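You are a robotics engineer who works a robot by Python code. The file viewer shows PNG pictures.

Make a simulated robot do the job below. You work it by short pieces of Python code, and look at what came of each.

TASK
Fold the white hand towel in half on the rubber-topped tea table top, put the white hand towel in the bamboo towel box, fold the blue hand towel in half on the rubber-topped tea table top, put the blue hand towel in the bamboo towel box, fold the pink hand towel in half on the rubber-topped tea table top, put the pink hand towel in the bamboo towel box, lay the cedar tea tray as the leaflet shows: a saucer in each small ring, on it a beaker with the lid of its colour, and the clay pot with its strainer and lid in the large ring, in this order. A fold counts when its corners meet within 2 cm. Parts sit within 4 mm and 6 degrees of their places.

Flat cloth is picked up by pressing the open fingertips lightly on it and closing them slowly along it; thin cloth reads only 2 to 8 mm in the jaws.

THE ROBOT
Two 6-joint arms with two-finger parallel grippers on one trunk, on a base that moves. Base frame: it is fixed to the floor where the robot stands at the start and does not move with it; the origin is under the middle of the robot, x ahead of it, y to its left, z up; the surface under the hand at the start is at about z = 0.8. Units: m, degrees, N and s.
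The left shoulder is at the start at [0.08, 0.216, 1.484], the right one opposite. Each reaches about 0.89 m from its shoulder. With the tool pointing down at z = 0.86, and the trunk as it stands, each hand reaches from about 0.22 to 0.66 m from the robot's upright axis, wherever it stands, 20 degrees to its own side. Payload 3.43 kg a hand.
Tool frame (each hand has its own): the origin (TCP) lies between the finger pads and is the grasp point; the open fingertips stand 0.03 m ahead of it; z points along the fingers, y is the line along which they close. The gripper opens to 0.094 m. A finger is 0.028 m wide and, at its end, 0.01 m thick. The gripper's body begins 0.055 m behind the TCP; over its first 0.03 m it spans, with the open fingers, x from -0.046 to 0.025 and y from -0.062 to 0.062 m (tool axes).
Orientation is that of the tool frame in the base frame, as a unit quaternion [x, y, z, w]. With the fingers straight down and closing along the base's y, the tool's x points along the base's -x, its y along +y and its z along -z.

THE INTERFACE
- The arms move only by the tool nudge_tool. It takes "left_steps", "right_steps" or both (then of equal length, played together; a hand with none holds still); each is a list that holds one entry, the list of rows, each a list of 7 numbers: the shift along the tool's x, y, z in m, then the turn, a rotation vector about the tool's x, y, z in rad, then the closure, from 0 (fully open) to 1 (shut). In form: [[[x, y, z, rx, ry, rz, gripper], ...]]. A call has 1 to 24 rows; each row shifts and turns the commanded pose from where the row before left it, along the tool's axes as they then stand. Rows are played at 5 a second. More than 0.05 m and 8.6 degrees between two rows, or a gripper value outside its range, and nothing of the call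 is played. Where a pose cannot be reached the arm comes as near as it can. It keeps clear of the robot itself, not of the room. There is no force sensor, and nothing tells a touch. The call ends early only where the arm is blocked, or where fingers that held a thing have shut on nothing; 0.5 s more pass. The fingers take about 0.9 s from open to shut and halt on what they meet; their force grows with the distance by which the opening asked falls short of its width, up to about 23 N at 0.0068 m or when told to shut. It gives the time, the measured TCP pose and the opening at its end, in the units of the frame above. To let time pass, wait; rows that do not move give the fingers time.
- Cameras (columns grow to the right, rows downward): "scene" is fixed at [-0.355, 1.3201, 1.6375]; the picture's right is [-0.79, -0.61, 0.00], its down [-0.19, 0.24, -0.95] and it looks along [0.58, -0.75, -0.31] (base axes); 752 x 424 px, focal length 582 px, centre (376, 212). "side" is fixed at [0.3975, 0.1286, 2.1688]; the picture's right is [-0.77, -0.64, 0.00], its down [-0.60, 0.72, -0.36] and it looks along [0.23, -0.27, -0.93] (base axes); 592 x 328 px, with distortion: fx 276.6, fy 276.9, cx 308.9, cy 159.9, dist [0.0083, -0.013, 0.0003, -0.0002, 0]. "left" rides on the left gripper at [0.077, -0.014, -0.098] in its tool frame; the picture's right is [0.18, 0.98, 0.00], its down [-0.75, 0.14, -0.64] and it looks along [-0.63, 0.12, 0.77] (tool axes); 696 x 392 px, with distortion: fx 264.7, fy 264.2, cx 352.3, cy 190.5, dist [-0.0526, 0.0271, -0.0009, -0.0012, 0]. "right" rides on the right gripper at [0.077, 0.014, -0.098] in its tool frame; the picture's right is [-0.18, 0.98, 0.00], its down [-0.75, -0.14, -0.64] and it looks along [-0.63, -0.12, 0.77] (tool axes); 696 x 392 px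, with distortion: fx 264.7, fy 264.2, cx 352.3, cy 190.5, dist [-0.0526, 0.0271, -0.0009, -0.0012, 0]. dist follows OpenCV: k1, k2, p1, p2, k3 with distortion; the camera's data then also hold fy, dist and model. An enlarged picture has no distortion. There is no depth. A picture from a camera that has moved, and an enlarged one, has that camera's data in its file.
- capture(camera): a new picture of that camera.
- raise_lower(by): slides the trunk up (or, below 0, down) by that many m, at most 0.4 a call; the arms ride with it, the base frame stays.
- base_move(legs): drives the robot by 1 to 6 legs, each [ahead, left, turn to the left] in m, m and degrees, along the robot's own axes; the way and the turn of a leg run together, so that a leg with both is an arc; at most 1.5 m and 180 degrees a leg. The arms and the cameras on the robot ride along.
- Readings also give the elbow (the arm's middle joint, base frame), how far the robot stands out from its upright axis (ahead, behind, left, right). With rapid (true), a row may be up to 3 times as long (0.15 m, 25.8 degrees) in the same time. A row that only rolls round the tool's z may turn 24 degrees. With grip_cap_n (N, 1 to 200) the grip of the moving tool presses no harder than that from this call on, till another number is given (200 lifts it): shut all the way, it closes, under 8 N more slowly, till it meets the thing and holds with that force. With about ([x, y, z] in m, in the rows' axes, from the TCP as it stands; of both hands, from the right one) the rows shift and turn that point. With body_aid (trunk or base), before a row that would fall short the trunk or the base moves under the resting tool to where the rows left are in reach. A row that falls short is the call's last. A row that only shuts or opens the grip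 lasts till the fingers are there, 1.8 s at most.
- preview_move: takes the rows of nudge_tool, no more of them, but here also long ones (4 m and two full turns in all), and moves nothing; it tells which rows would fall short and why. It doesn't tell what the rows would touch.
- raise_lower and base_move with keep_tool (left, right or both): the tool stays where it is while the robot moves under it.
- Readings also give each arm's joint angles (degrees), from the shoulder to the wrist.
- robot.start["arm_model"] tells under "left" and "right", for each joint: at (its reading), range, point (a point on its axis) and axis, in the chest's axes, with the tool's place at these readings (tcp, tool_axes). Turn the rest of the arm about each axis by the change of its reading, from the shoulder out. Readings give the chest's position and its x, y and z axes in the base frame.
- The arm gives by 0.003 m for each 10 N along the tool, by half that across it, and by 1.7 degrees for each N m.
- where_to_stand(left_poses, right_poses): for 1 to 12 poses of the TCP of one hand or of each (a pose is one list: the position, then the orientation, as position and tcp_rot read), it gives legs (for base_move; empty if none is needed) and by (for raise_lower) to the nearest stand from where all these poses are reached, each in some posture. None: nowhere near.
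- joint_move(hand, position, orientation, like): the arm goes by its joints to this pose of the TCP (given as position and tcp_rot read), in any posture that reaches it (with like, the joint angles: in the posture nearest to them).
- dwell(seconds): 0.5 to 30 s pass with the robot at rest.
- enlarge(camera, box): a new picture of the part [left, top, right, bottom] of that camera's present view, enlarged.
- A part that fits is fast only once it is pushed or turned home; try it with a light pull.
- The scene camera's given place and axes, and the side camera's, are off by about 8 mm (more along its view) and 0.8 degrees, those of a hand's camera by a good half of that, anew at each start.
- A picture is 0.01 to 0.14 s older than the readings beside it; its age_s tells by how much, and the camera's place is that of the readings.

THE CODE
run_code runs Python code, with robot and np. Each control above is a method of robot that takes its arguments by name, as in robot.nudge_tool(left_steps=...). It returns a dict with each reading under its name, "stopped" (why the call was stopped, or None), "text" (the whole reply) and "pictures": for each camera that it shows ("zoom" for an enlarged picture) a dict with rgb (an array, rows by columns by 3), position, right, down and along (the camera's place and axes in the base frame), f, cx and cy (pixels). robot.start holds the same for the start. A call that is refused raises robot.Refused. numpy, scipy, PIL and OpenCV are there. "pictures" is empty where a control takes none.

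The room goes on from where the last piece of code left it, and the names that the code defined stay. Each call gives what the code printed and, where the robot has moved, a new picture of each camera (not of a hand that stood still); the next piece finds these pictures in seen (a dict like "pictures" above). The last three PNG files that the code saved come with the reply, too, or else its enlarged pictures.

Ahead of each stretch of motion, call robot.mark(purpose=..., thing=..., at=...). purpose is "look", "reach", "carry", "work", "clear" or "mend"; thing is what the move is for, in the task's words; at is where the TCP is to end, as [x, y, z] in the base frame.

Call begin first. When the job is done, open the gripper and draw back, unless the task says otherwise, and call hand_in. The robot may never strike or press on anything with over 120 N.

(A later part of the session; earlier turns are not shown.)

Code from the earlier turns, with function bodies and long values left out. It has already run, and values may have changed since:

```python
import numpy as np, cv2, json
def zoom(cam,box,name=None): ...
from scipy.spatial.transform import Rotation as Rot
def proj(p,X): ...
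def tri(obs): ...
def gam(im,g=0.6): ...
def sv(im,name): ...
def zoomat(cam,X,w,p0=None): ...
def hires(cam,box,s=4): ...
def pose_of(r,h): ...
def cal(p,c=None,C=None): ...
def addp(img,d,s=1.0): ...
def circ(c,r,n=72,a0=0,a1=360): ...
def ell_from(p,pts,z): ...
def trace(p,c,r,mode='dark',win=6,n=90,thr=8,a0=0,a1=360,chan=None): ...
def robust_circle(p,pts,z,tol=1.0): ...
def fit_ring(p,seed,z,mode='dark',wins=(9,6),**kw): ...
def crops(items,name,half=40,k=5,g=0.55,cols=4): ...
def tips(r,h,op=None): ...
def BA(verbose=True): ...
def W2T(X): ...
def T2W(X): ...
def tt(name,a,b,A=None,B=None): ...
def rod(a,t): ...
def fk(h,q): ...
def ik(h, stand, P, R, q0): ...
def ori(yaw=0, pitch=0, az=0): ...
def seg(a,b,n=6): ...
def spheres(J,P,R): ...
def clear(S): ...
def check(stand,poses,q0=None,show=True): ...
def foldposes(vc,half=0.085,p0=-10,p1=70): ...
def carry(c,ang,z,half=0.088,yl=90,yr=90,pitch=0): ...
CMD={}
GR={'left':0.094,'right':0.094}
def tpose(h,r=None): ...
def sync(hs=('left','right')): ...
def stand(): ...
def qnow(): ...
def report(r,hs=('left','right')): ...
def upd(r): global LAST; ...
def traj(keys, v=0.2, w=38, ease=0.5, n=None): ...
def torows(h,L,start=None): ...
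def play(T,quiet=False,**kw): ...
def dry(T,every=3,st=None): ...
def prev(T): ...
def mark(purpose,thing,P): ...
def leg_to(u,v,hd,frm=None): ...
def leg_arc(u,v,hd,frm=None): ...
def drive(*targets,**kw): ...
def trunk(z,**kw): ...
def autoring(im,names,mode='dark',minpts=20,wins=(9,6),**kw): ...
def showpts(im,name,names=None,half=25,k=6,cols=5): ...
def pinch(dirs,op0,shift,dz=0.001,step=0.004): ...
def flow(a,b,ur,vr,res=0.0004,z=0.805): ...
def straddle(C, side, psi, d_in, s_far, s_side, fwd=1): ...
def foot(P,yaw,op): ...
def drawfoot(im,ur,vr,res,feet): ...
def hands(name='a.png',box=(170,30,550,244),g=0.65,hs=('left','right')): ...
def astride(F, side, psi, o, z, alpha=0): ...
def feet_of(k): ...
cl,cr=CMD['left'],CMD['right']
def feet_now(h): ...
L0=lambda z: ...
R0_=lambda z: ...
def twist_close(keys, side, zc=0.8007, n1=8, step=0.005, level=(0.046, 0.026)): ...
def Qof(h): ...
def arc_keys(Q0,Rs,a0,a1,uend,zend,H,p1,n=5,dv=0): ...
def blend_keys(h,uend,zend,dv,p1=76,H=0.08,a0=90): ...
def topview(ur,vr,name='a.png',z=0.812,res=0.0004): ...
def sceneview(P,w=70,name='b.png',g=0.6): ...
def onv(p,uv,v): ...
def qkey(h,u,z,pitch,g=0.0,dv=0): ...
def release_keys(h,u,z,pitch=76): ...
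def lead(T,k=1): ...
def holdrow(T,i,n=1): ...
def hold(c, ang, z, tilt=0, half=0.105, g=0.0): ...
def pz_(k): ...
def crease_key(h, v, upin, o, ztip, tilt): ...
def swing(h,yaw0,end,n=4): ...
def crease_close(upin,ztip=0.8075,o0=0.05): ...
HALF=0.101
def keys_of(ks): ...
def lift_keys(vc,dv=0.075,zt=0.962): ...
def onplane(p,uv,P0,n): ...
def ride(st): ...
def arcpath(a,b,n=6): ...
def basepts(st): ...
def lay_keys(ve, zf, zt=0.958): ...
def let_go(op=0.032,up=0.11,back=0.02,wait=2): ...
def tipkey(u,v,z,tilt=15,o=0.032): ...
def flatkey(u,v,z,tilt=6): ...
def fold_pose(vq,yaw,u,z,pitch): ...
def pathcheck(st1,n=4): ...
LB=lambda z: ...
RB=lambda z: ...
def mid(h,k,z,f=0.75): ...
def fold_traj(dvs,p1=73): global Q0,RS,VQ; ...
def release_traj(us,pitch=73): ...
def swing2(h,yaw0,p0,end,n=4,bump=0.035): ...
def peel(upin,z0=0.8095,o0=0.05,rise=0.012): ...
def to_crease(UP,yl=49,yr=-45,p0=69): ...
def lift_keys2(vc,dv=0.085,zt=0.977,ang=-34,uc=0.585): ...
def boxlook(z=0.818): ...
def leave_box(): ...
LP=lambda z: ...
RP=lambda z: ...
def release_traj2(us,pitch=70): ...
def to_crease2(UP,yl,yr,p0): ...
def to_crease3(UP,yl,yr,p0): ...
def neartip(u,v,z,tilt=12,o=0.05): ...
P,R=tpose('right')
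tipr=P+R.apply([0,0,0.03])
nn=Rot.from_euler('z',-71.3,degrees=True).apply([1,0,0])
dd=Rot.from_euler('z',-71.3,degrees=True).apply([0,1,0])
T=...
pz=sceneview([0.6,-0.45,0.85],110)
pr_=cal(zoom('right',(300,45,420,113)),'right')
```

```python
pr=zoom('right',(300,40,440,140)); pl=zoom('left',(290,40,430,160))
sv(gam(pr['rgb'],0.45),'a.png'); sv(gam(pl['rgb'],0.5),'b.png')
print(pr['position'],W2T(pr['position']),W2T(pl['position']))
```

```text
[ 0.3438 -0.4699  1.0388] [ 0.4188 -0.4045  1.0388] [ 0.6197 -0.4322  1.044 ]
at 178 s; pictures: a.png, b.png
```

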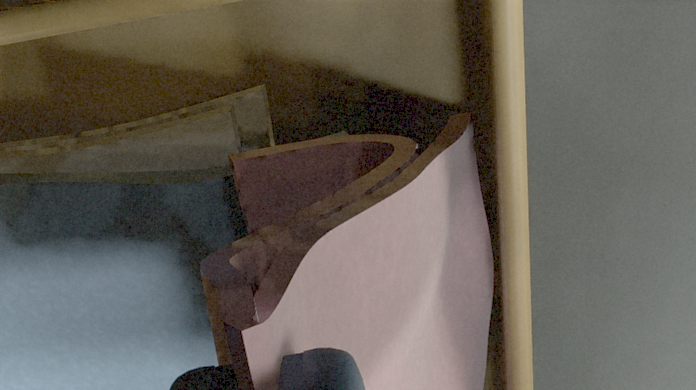

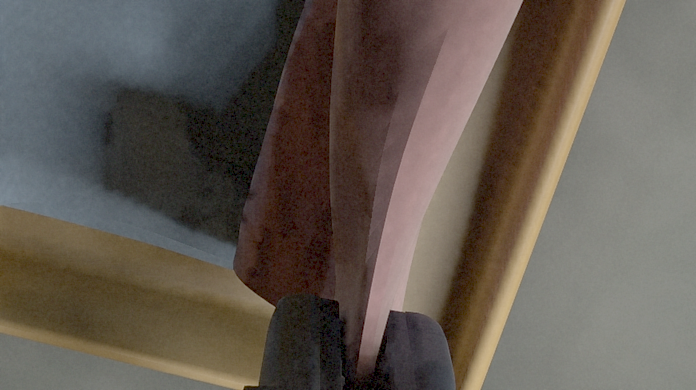

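```python
k=hold((0.597,-0.430),-90,0.972,8,HALF)
T=traj(keys_of([k]),v=0.07,ease=0.4)
print(prev(T))
mark('mend','pink hand towel',k['right'][0])
r=play(T)
pr=zoom('right',(280,30,460,150)); pl=zoom('left',(270,30,450,170))
sv(gam(pr['rgb'],0.45),'a.png'); sv(gam(pl['rgb'],0.5),'c.png')
psn=sceneview((0.6,-0.44,0.89),w=70,name='b.png')
```

```text
every row is in reach
None
left at [ 0.6978 -0.4271  1.0012] err mm [-0.2 -1.2 -0.5] deg [-0.2 -0.1 -0.1] open 0.0062 q [2.0, 24.9, 0.0, 87.0, 7.1, -107.1, 35.7]
right at [ 0.4963 -0.427   1.0009] err mm [ 0.3 -1.1 -0.8] deg [-0.1  0.   0.1] open 0.0042 q [-45.1, 20.7, 0.0, 93.4, -8.7, -115.2, 6.0]
stand [  0.0948  -0.2553 -35.3621   1.4339] t 180.2
at 181 s; pictures: scene, right, left, side, a.png, c.png, b.png
```

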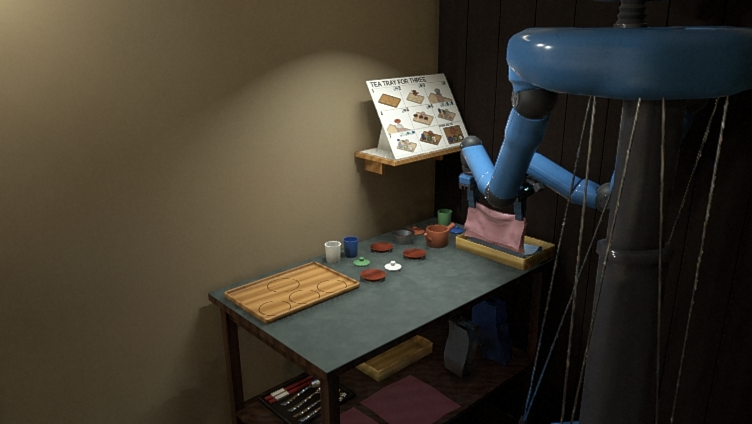

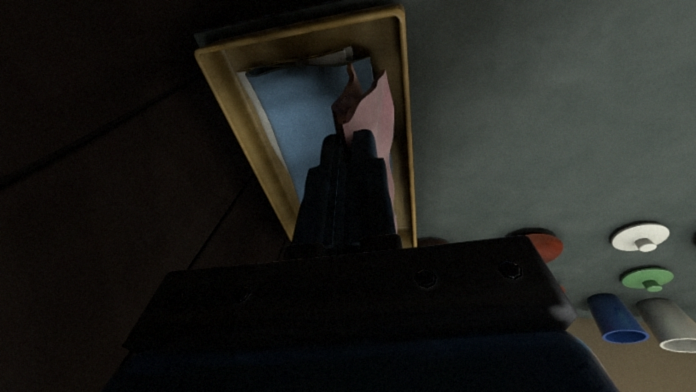

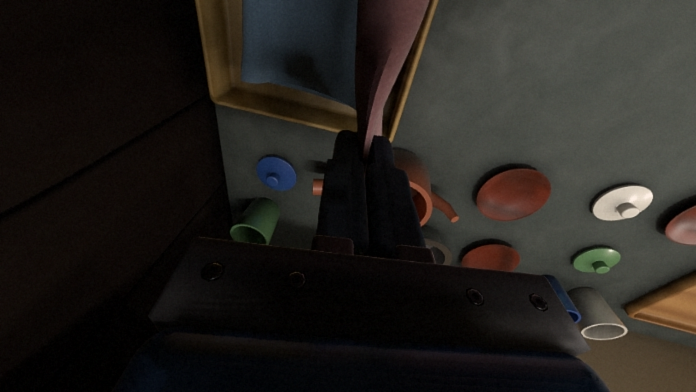

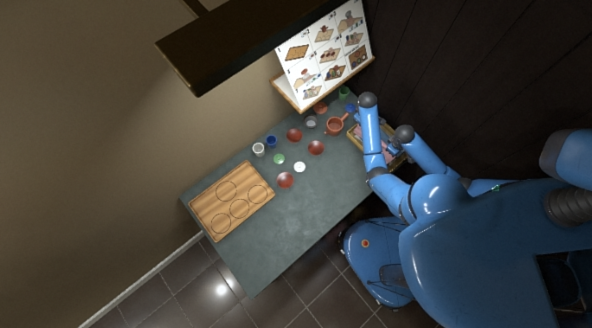

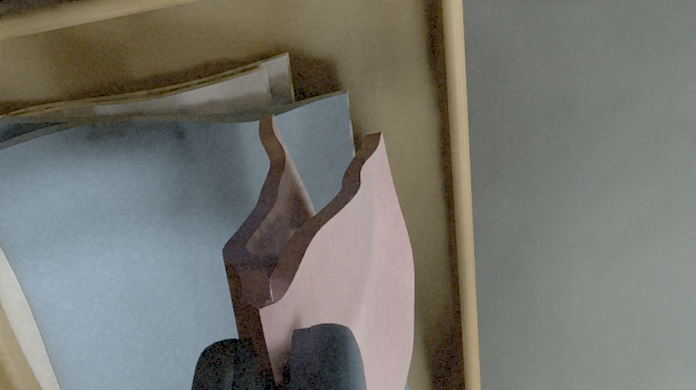

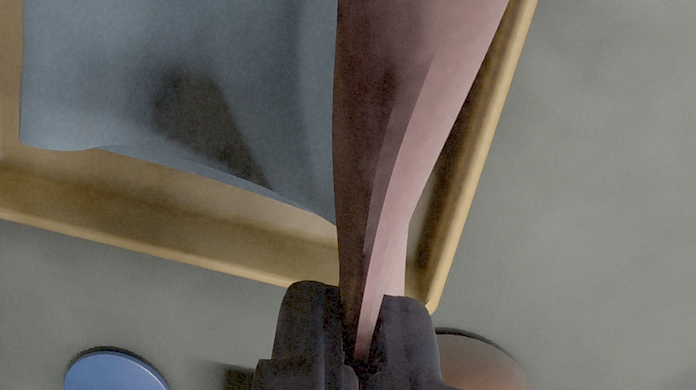

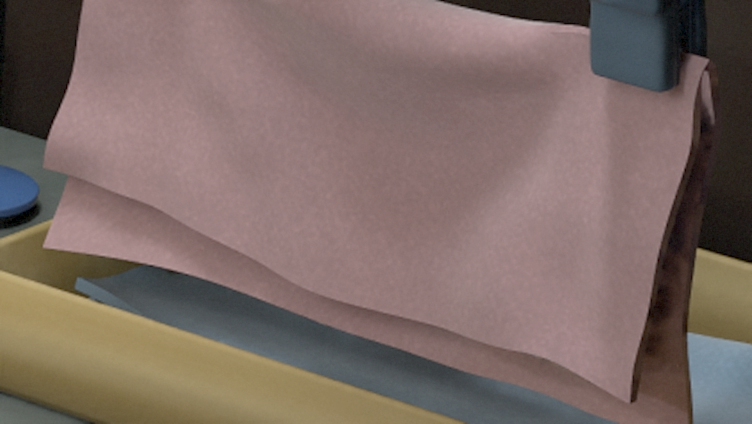

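```python
psn2=sceneview((0.6,-0.44,0.87),w=80,name='b.png')
pr['cam']='right'; cr=cal(pr)
```

```text
at 182 s; pictures: b.png
```

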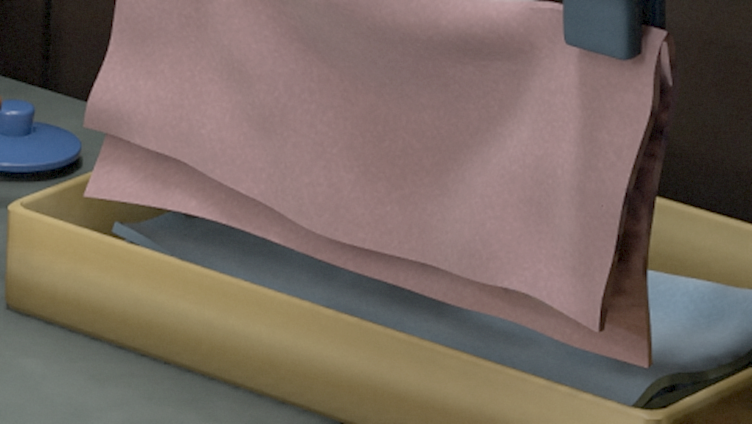

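```python
for nm,a,b in [('near top',(373,134),(601,331)),('near under',(267,116),(649,367)),('blue near',(346,92),(640,405))]:
    X,e=tri([(cr,a),(psn2,b)]); print(nm,W2T(X),np.round(e,4))
for nm,b in [('far top',(85,126)),('far under',(85,195)),('blue far',(114,225))]:
    print(nm,[onv(psn2,[b],v)[0].round(3) for v in(-0.41,-0.425,-0.44)])
for nm,b in [('mid top',(350,243)),('mid under',(350,270))]:
    print(nm,[onv(psn2,[b],v)[0].round(3) for v in(-0.41,-0.425,-0.44)])
pv=topview((0.44,0.77),(-0.62,-0.36),'c.png',z=0.86,res=0.0004)
```

```text
near top [ 0.4866 -0.4223  0.8612] [0.0006 0.0006]
near under [ 0.4844 -0.4542  0.8383] [0.0011 0.0011]
blue near [ 0.4791 -0.4335  0.8315] [0.0034 0.0034]
far top [array([ 0.724, -0.41 ,  0.884]), array([ 0.735, -0.425,  0.877]), array([ 0.747, -0.44 ,  0.87 ])]
far under [array([ 0.722, -0.41 ,  0.855]), array([ 0.734, -0.425,  0.848]), array([ 0.746, -0.44 ,  0.841])]
blue far [array([ 0.707, -0.41 ,  0.846]), array([ 0.719, -0.425,  0.839]), array([ 0.73 , -0.44 ,  0.832])]
mid top [array([ 0.593, -0.41 ,  0.87 ]), array([ 0.604, -0.425,  0.863]), array([ 0.614, -0.44 ,  0.856])]
mid under [array([ 0.592, -0.41 ,  0.859]), array([ 0.603, -0.425,  0.852]), array([ 0.614, -0.44 ,  0.845])]
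at 182 s; pictures: c.png
```

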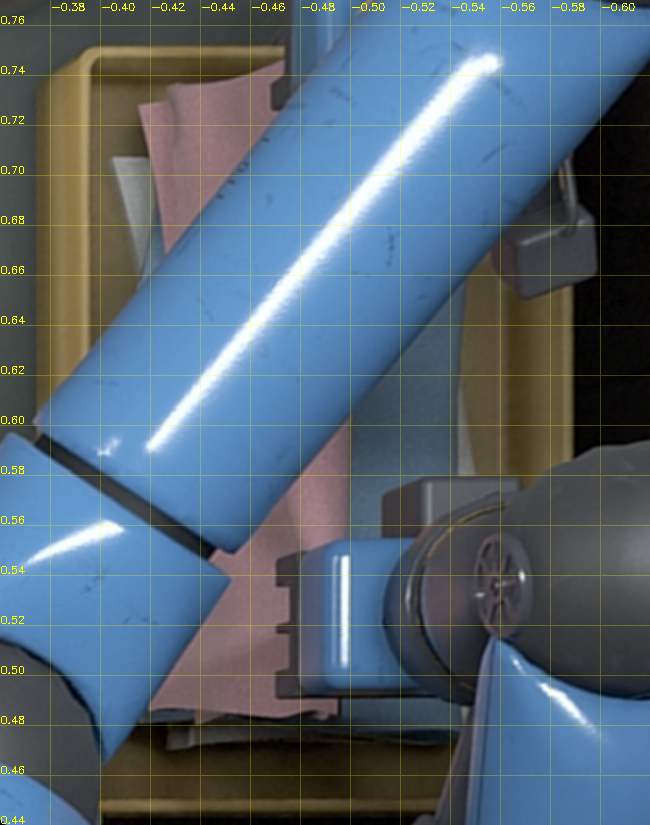

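```python
def hold2(far,near,tilt=8,du=HALF):
    R=ori(0,tilt,-90); o=R.apply([0,0,0.03])
    return {'left':(np.array([0.597+du,far[0],far[1]])-o,R,0.0),'right':(np.array([0.597-du,near[0],near[1]])-o,R,0.0)}
ks=[hold2((-0.425,0.970),(-0.403,0.972),8,0.1005),hold2((-0.427,0.960),(-0.408,0.962),9,0.1005),hold2((-0.434,0.950),(-0.430,0.956),10),hold2((-0.444,0.938),(-0.448,0.946),11)]
T=traj(keys_of(ks),v=0.035,ease=0.4); print(len(T['left']))
print(prev(T))
mark('carry','pink hand towel',ks[-1]['right'][0])
r=play(T)
def endlook(P=(0.6,-0.44,0.87)):
    global cr,cl,cs
    pr=zoom('right',(280,30,460,150)); pl=zoom('left',(270,30,450,170)); pr['cam']='right'; pl['cam']='left'; cr=cal(pr); cl=cal(pl)
    sv(np.vstack([gam(pr['rgb'],0.45),gam(pl['rgb'],0.5)]),'a.png')
    cs=sceneview(P,w=80,name='b.png')
endlook(); pv=topview((0.44,0.77),(-0.62,-0.36),'c.png',z=0.83,res=0.0004)
```

```text
14
every row is in reach
None
left at [ 0.6981 -0.4391  0.9676] err mm [ 0.1 -0.8  0.2] deg [0.2 0.1 0.1] open 0.0062 q [1.8, 24.0, 0.0, 81.9, 9.2, -99.8, 35.8]
right at [ 0.4955 -0.4427  0.9755] err mm [-0.5 -0.4  0.1] deg [-0.2 -0.   0.2] open 0.0042 q [-44.6, 19.3, 0.0, 90.5, -11.9, -111.1, 4.9]
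stand [  0.0948  -0.2552 -35.3621   1.4339] t 185.0
at 185 s; pictures: scene, right, left, side, a.png, b.png, c.png
```

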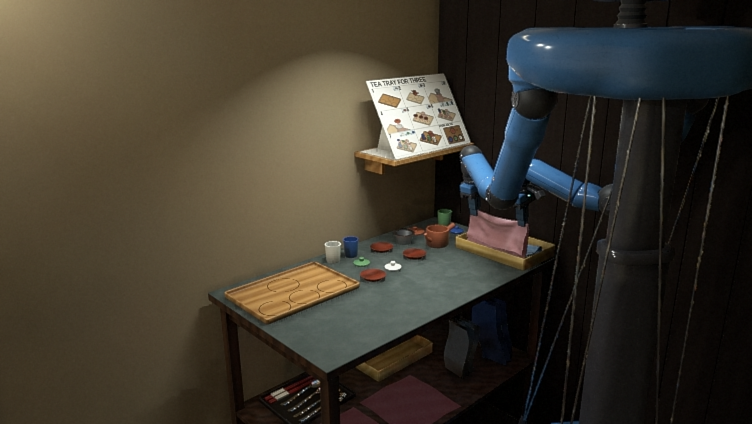

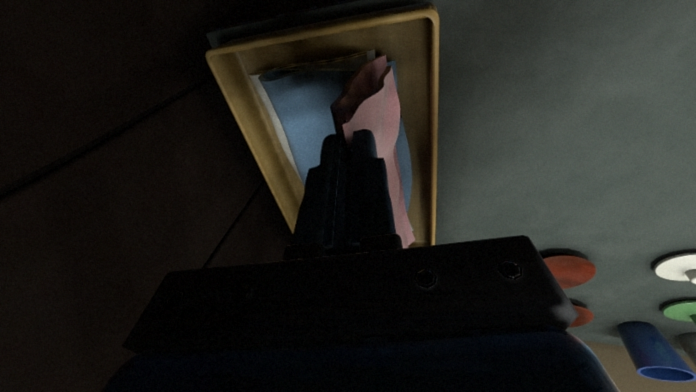

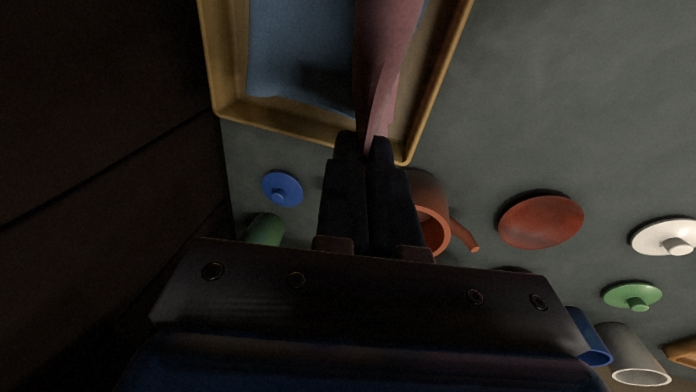

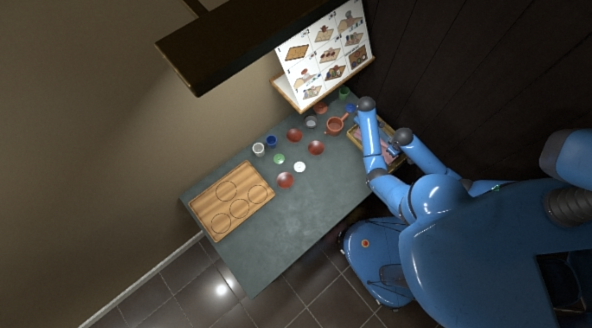

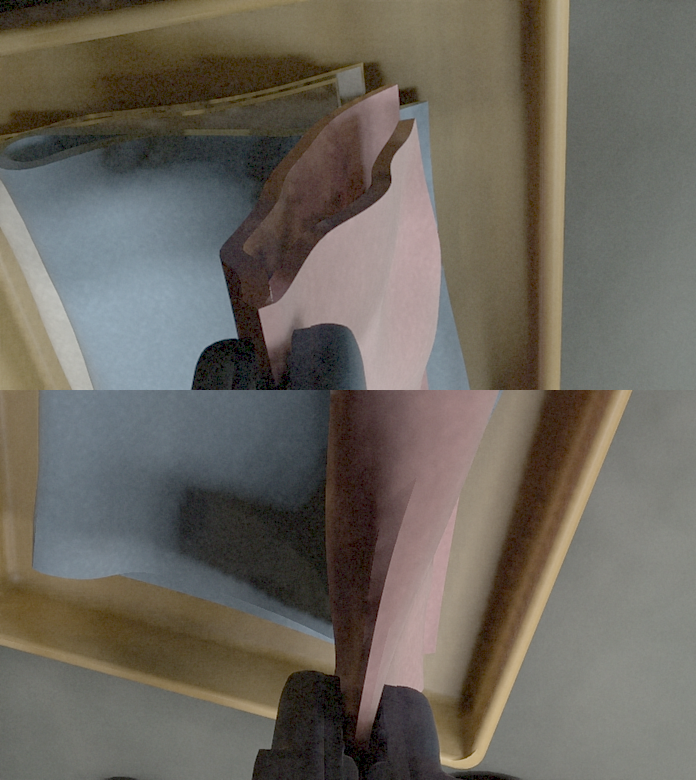

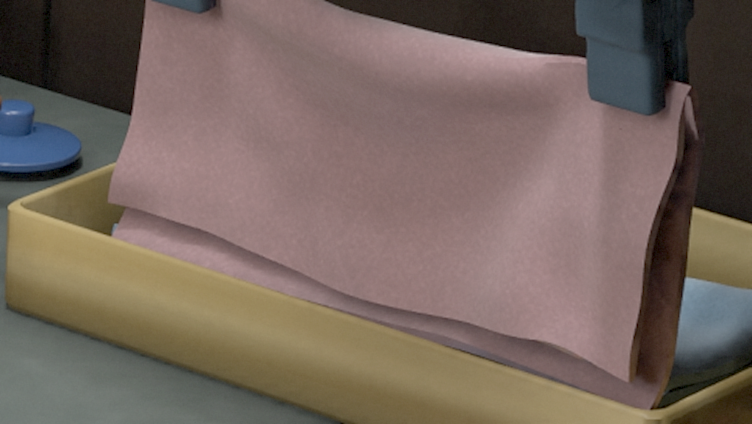

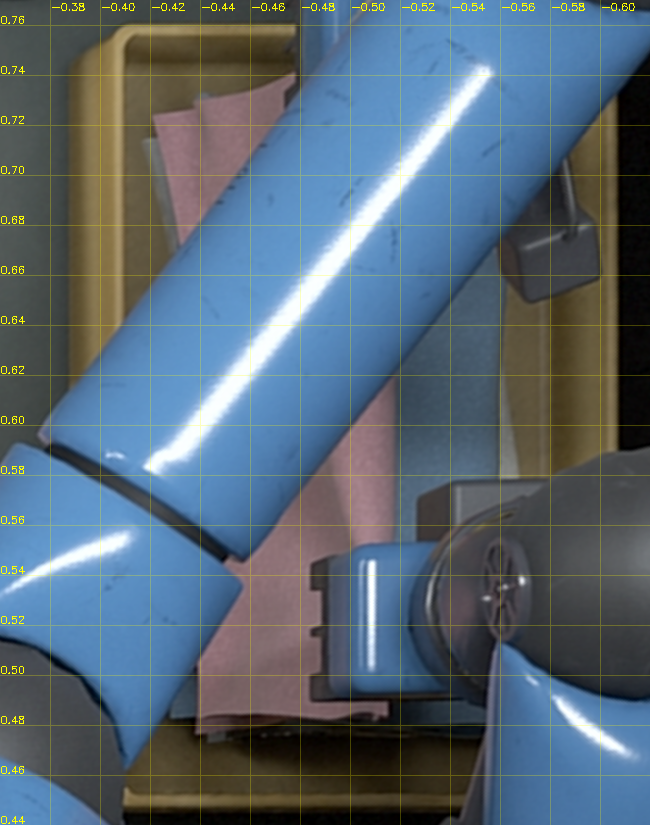

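```python
ks=[hold2((-0.440,0.925),(-0.449,0.935),11),hold2((-0.446,0.912),(-0.459,0.922),11)]
T=traj(keys_of(ks),v=0.035,ease=0.3); print(len(T['left']))
print(prev(T))
mark('carry','pink hand towel',ks[-1]['right'][0])
r=play(T)
endlook(); pv=topview((0.44,0.77),(-0.62,-0.36),'c.png',z=0.83,res=0.0004)
```

```text
6
every row is in reach
None
left at [ 0.6976 -0.4411  0.9418] err mm [-0.4 -0.8  0.4] deg [0.2 0.1 0.1] open 0.0062 q [1.6, 23.5, 0.0, 77.9, 9.1, -95.4, 35.3]
right at [ 0.4955 -0.4542  0.9518] err mm [-0.5 -0.9  0.4] deg [-0.2 -0.   0.2] open 0.0042 q [-43.2, 18.3, 0.0, 87.6, -11.6, -107.1, 4.3]
stand [  0.0948  -0.2554 -35.3621   1.4339] t 187.3
at 187 s; pictures: scene, right, left, side, a.png, b.png, c.png
```

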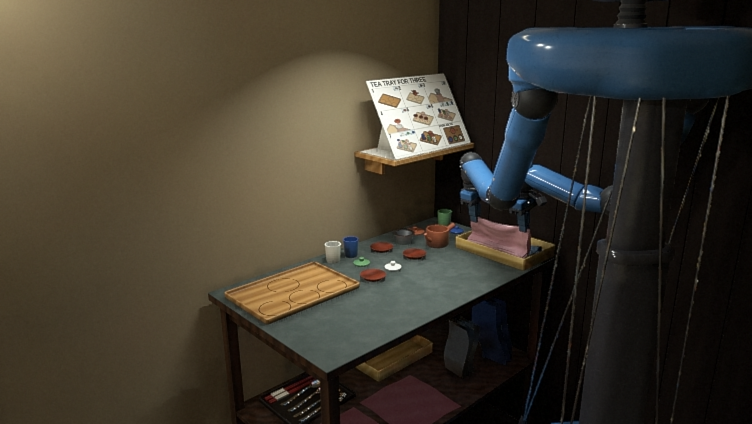

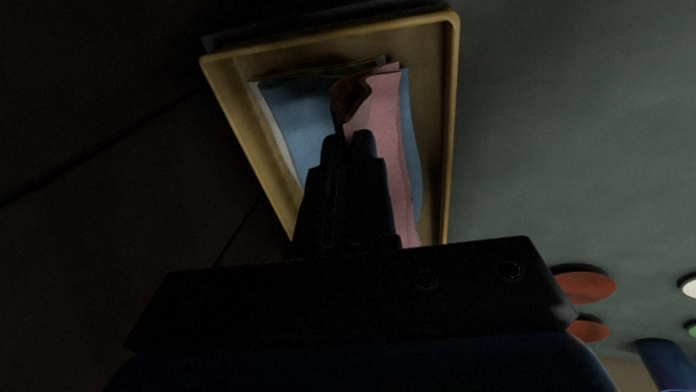

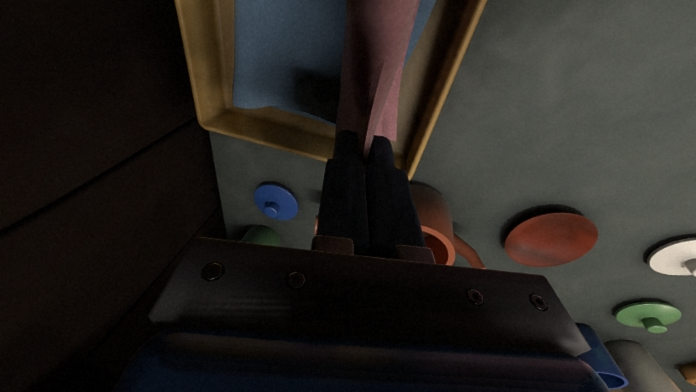

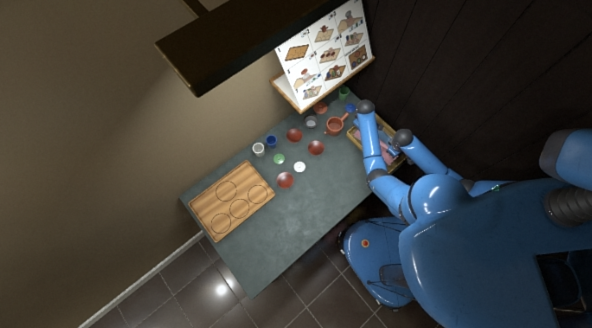

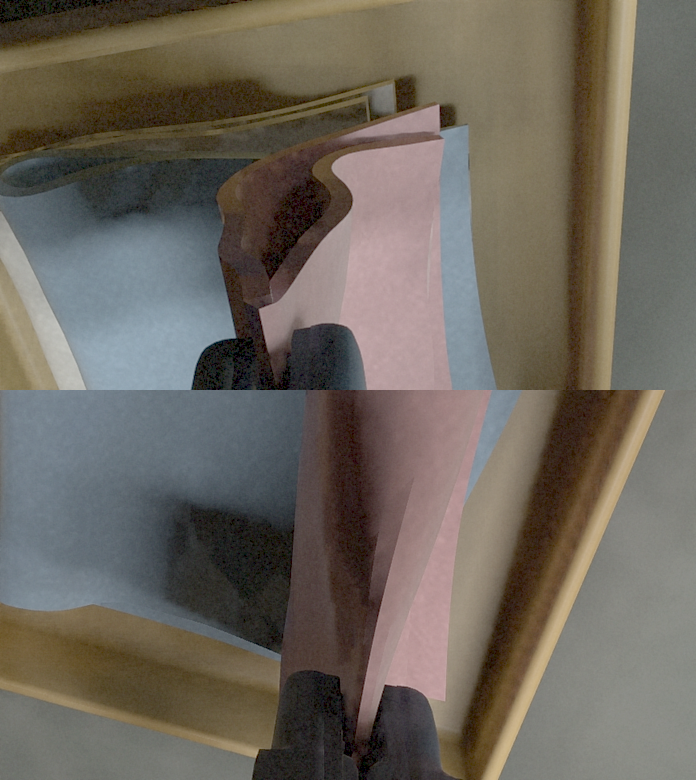

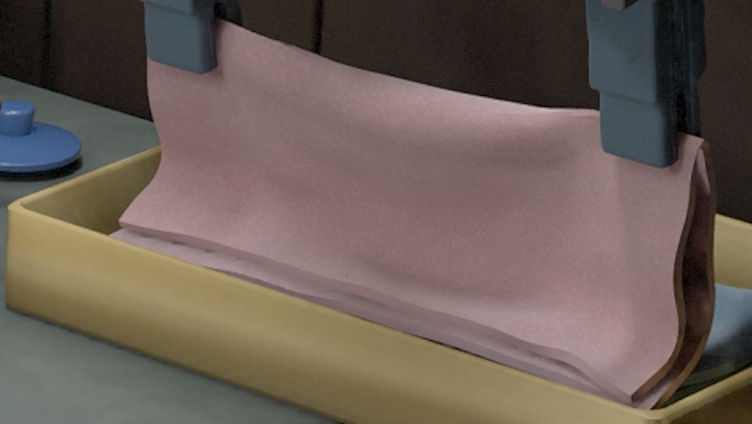

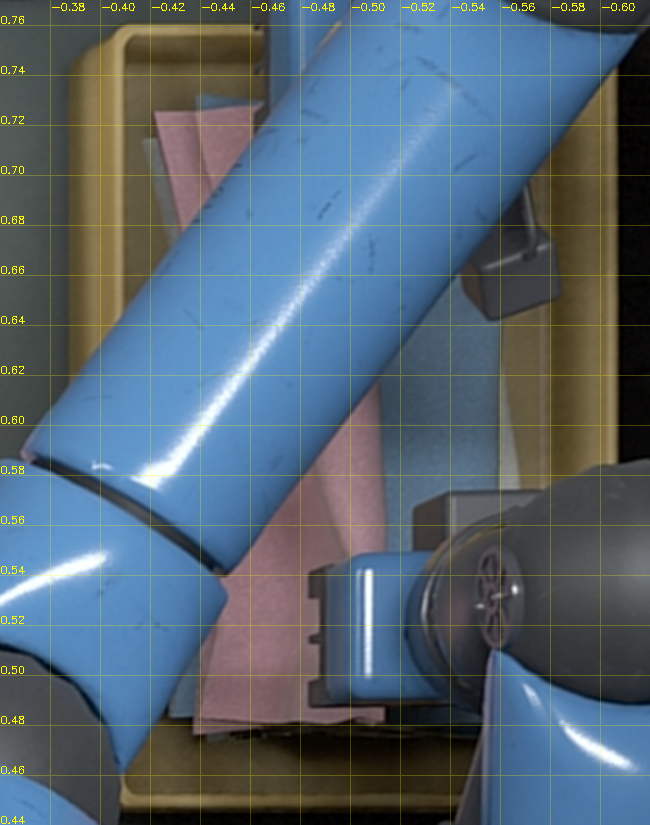

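```python
def sidept(pv,u,v,z): return proj(pv,T2W([[u,v,z]]))[0]
for nm,a,b in [('far top',sidept(pv,0.7255,-0.438,0.83),(120,224)),('far under',sidept(pv,0.7255,-0.422,0.83),(111,234))]:
    X,e=tri([(pv,a),(cs,b)]); print(nm,W2T(X),np.round(e,4))
X,e=tri([(pv,sidept(pv,0.7255,-0.422,0.83)),(cs,(111,234)),(cl,(444,311))]); print(W2T(X),e)
X,e=tri([(cr,(443,139)),(cs,(632,399))]); print('near top',W2T(X),e)
X,e=tri([(cr,(439,106)),(pv,sidept(pv,0.476,-0.4365,0.83))]); print('near under',W2T(X),e)
```

```text
far top [ 0.724  -0.4356  0.8352] [0.0002 0.0002]
far under [ 0.7217 -0.422   0.835 ] [0.0033 0.0033]
[ 0.722  -0.4222  0.8349] [0.0032445946270434956, 0.0034297210170701198, 0.00039470912823341003]
near top [ 0.4825 -0.4382  0.8308] [0.0005861118057423414, 0.0005861118057423103]
near under [ 0.4766 -0.4387  0.8258] [0.00036420397664749645, 0.00036420397664755803]
at 187 s; pictures: none, as the robot has not moved
```

```python
ks=[hold2((-0.441,0.932),(-0.459,0.922),11),hold2((-0.427,0.931),(-0.459,0.922),11),hold2((-0.431,0.912),(-0.459,0.922),11)]
T=traj(keys_of(ks),v=0.04,ease=0.3); T={'left':T['left']}; print(len(T['left']))
print(prev(T))
mark('work','pink hand towel',ks[-1]['left'][0])
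r=play(T)
endlook(); pv=topview((0.44,0.77),(-0.62,-0.36),'c.png',z=0.83,res=0.0004)
```

```text
9
every row is in reach
None
left at [ 0.6976 -0.4262  0.9423] err mm [-0.4 -0.9  0.9] deg [0.2 0.1 0.1] open 0.0062 q [3.0, 22.2, 0.0, 80.2, 9.2, -96.4, 34.0]
stand [  0.0948  -0.2553 -35.3621   1.4339] t 189.6
at 190 s; pictures: scene, left, side, a.png, b.png, c.png
```

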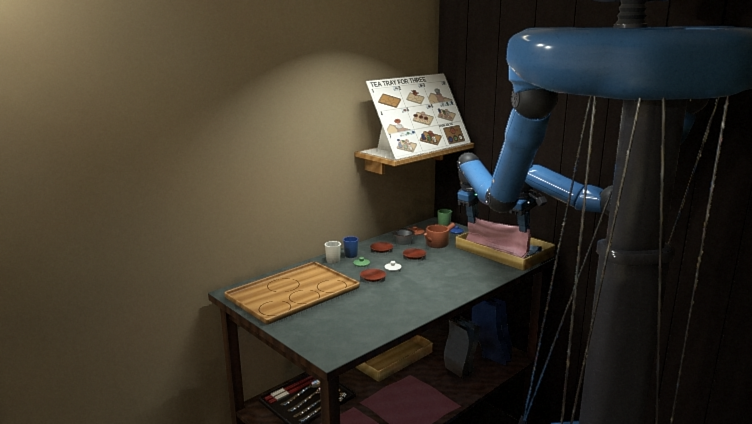

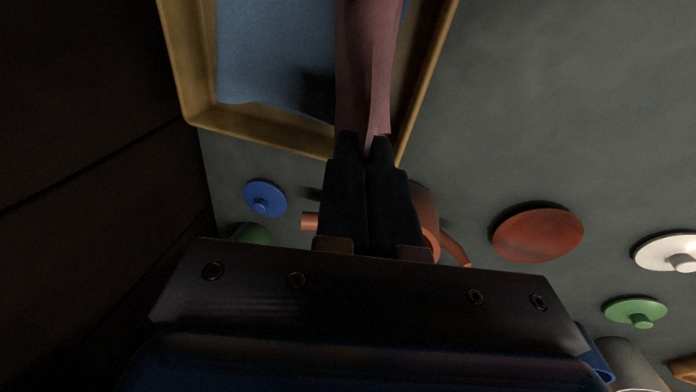

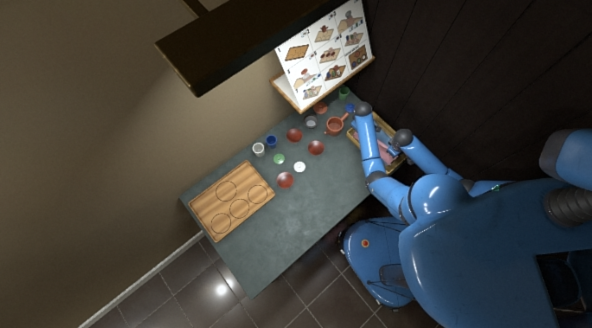

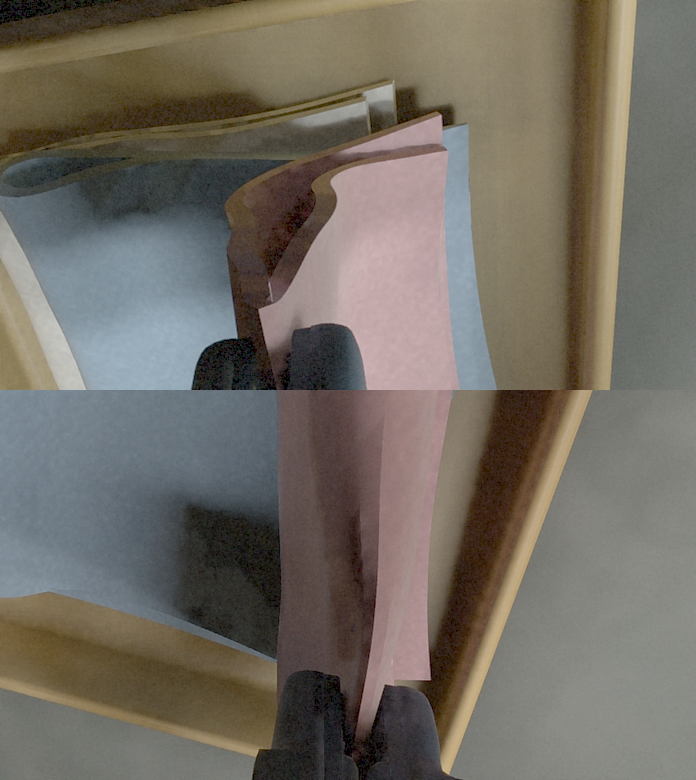

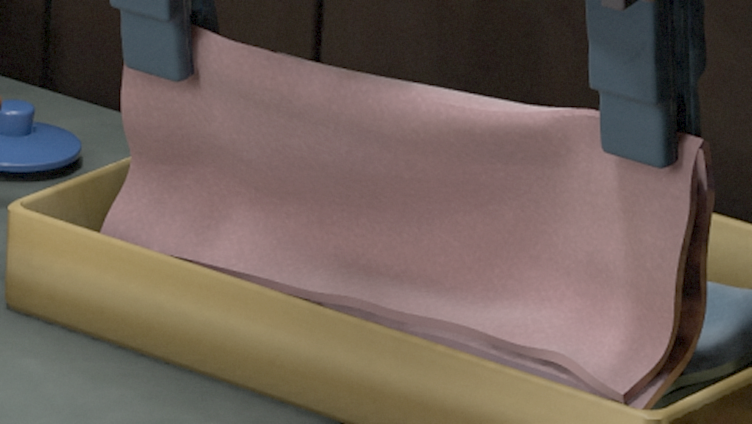

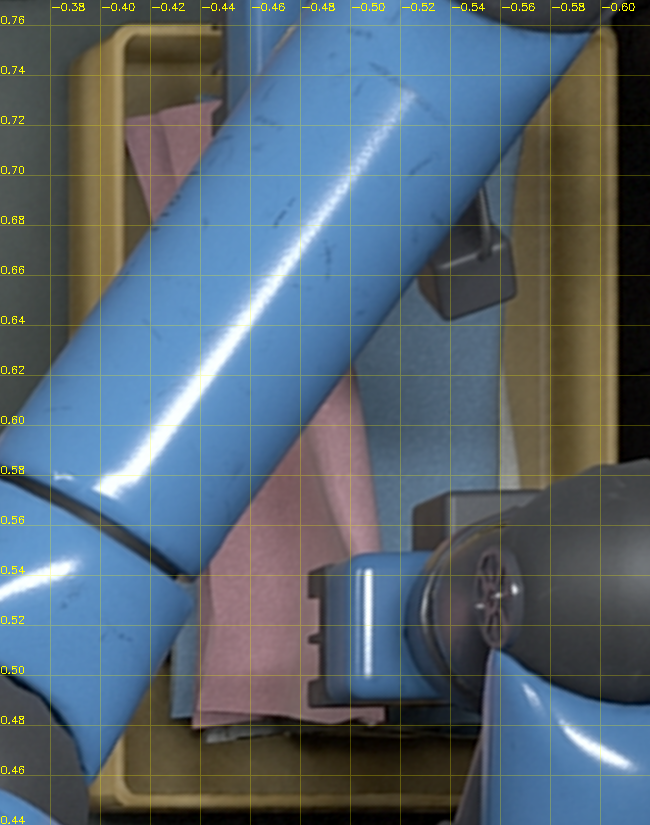

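```python
pv2=topview((0.69,0.76),(-0.46,-0.385),'c.png',z=0.83,res=0.00012)
pl=zoom('left',(350,100,420,160)); pl['cam']='left'; cl2=cal(pl); sv(gam(pl['rgb'],0.5),'a.png')
for nm,a,b in [('far top',sidept(pv,0.725,-0.424,0.83),(394,294)),('far under',sidept(pv,0.722,-0.410,0.83),(430,291))]:
    X,e=tri([(pv,a),(cl,b)]); print(nm,W2T(X),np.round(e,4))
```

```text
far top [ 0.7247 -0.4238  0.8298] [0.0004 0.0004]
far under [ 0.7234 -0.4127  0.8236] [0.0003 0.0003]
at 190 s; pictures: c.png, a.png
```

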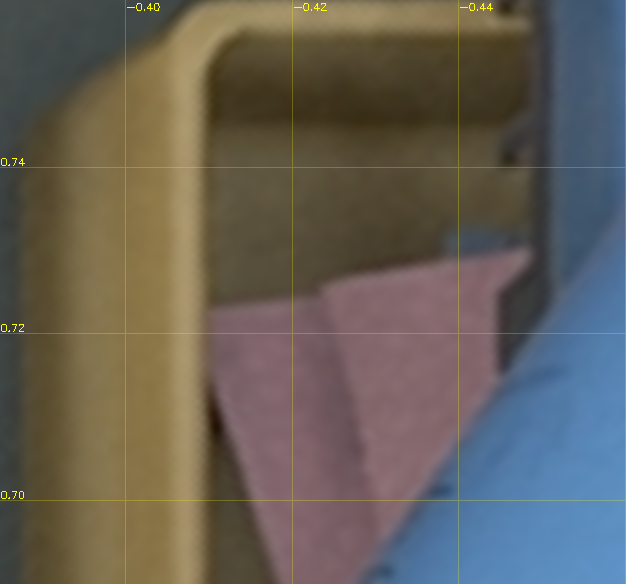

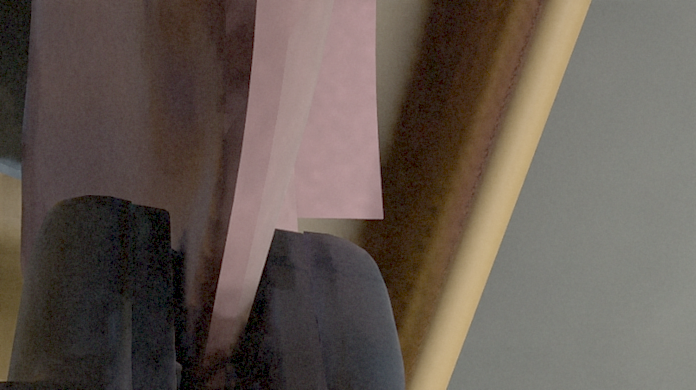

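```python
ks=[hold2((-0.436,0.896),(-0.470,0.909),11),hold2((-0.466,0.880),(-0.499,0.888),12,0.1005),hold2((-0.492,0.864),(-0.523,0.866),13,0.100),hold2((-0.503,0.851),(-0.533,0.851),14,0.100)]
T=traj(keys_of(ks),v=0.05,ease=0.4); print(len(T['left']))
print(prev(T))
mark('carry','pink hand towel',ks[-1]['right'][0])
r=play(T)
cl,cr=boxlook(0.828); pv=topview((0.44,0.77),(-0.62,-0.36),'c.png',z=0.83,res=0.0004)
ps=hands('b.png',box=(200,20,620,256),g=0.5)
```

```text
13
every row is in reach
None
left at [ 0.6963 -0.4969  0.8807] err mm [-0.7 -1.2  0.6] deg [ 0.2  0.1 -0. ] open 0.0062 q [-2.6, 28.9, 0.0, 57.8, 11.2, -78.4, 36.6]
right at [ 0.4966 -0.527   0.8806] err mm [-0.4 -1.2  0.5] deg [0.4 0.  0.2] open 0.0042 q [-35.2, 17.2, 0.0, 76.2, -13.7, -93.2, -1.1]
stand [  0.0949  -0.2554 -35.3621   1.4339] t 192.5
at 193 s; pictures: scene, right, left, side, a.png, c.png, b.png
```

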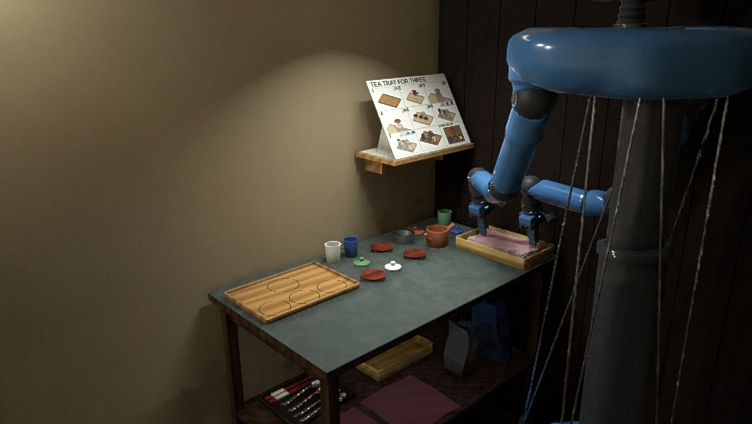

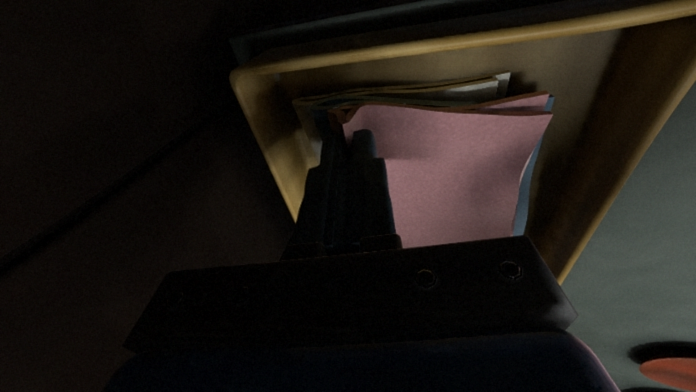

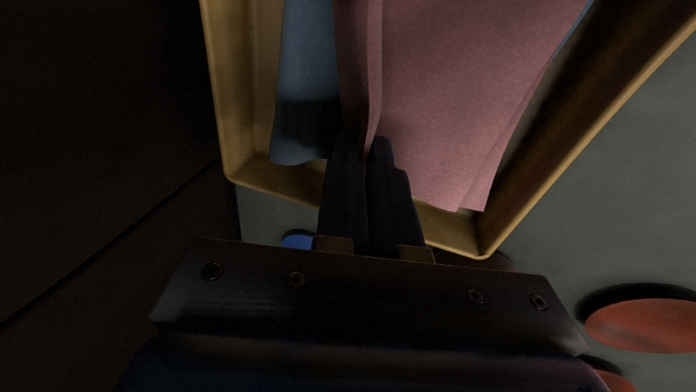

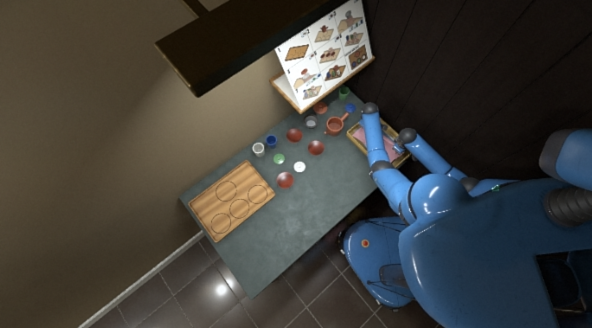

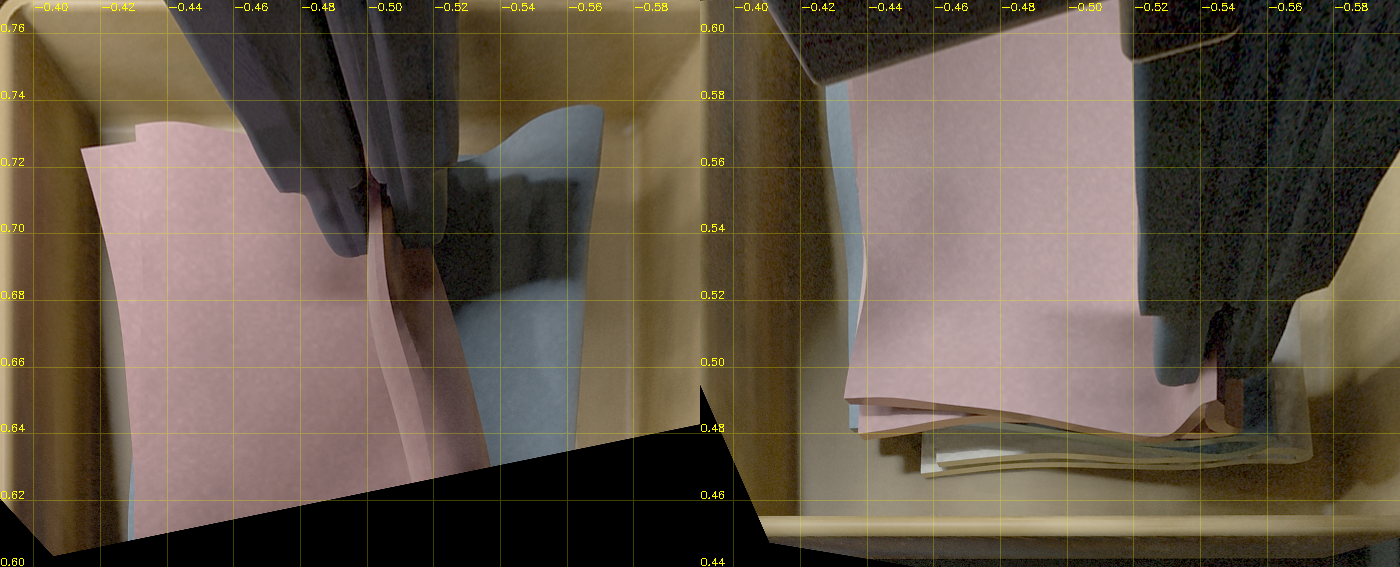

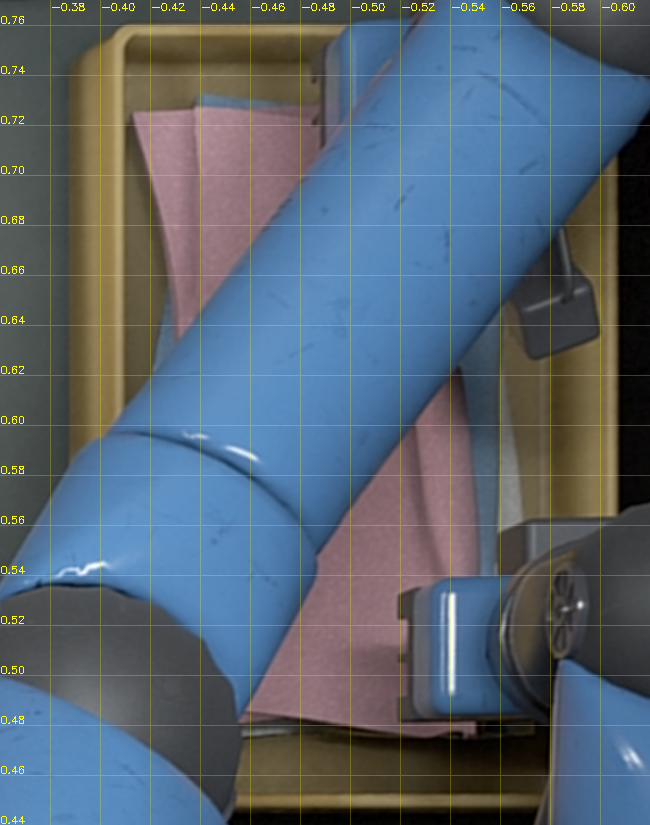

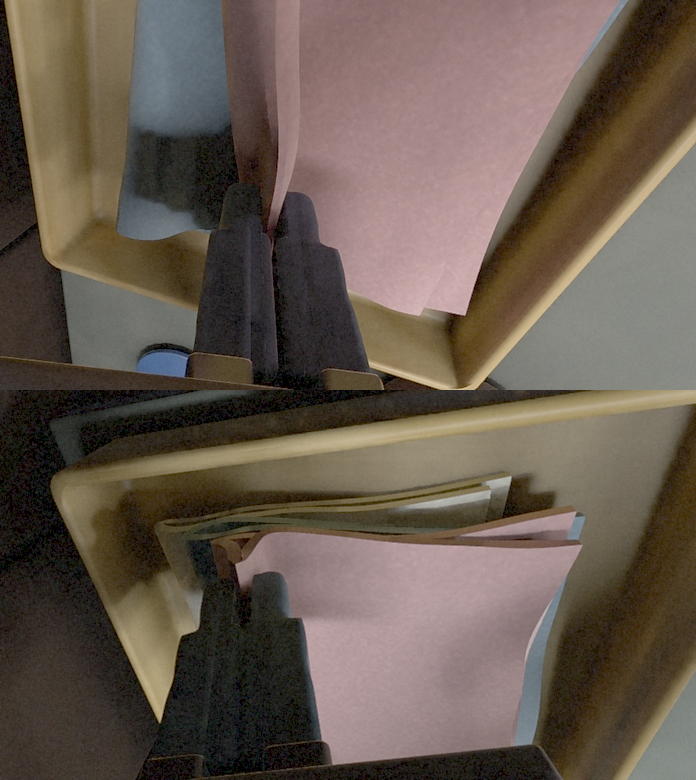

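```python
def swing(deg,c,dz=(0,0),dv=(0,0)):
    Rz=Rot.from_euler('z',deg,degrees=True); c=np.array([c[0],c[1],0])
    return {h:(c+Rz.apply(CMD[h][0]-c)+[0,dv[i],dz[i]],Rz*CMD[h][1],0.0) for i,h in enumerate(('left','right'))}
k=swing(4.5,(0.497,-0.533),dz=(-0.004,0))
T=traj(keys_of([k]),v=0.025,ease=0.3); print(len(T['left']),prev(T))
mark('work','pink hand towel',k['left'][0])
r=play(T)
cl,cr=boxlook(0.828); pv=topview((0.66,0.77),(-0.52,-0.385),'c.png',z=0.83,res=0.0002)
cs=sceneview((0.62,-0.45,0.84),w=80,name='b.png')
```

```text
every row is in reach
5 None
left at [ 0.6924 -0.4809  0.877 ] err mm [-1.1 -0.7  0.9] deg [ 0.1  0.1 -0.1] open 0.0062 q [-1.7, 25.8, 0.0, 62.2, 10.6, -79.1, 40.3]
right at [ 0.4963 -0.5265  0.8808] err mm [-0.2 -0.8  0.7] deg [ 0.2  0.2 -0.1] open 0.0042 q [-35.3, 16.5, 0.0, 77.0, -13.8, -92.5, -5.2]
stand [  0.0945  -0.2552 -35.3621   1.4339] t 193.8
at 194 s; pictures: scene, right, left, side, a.png, c.png, b.png
```

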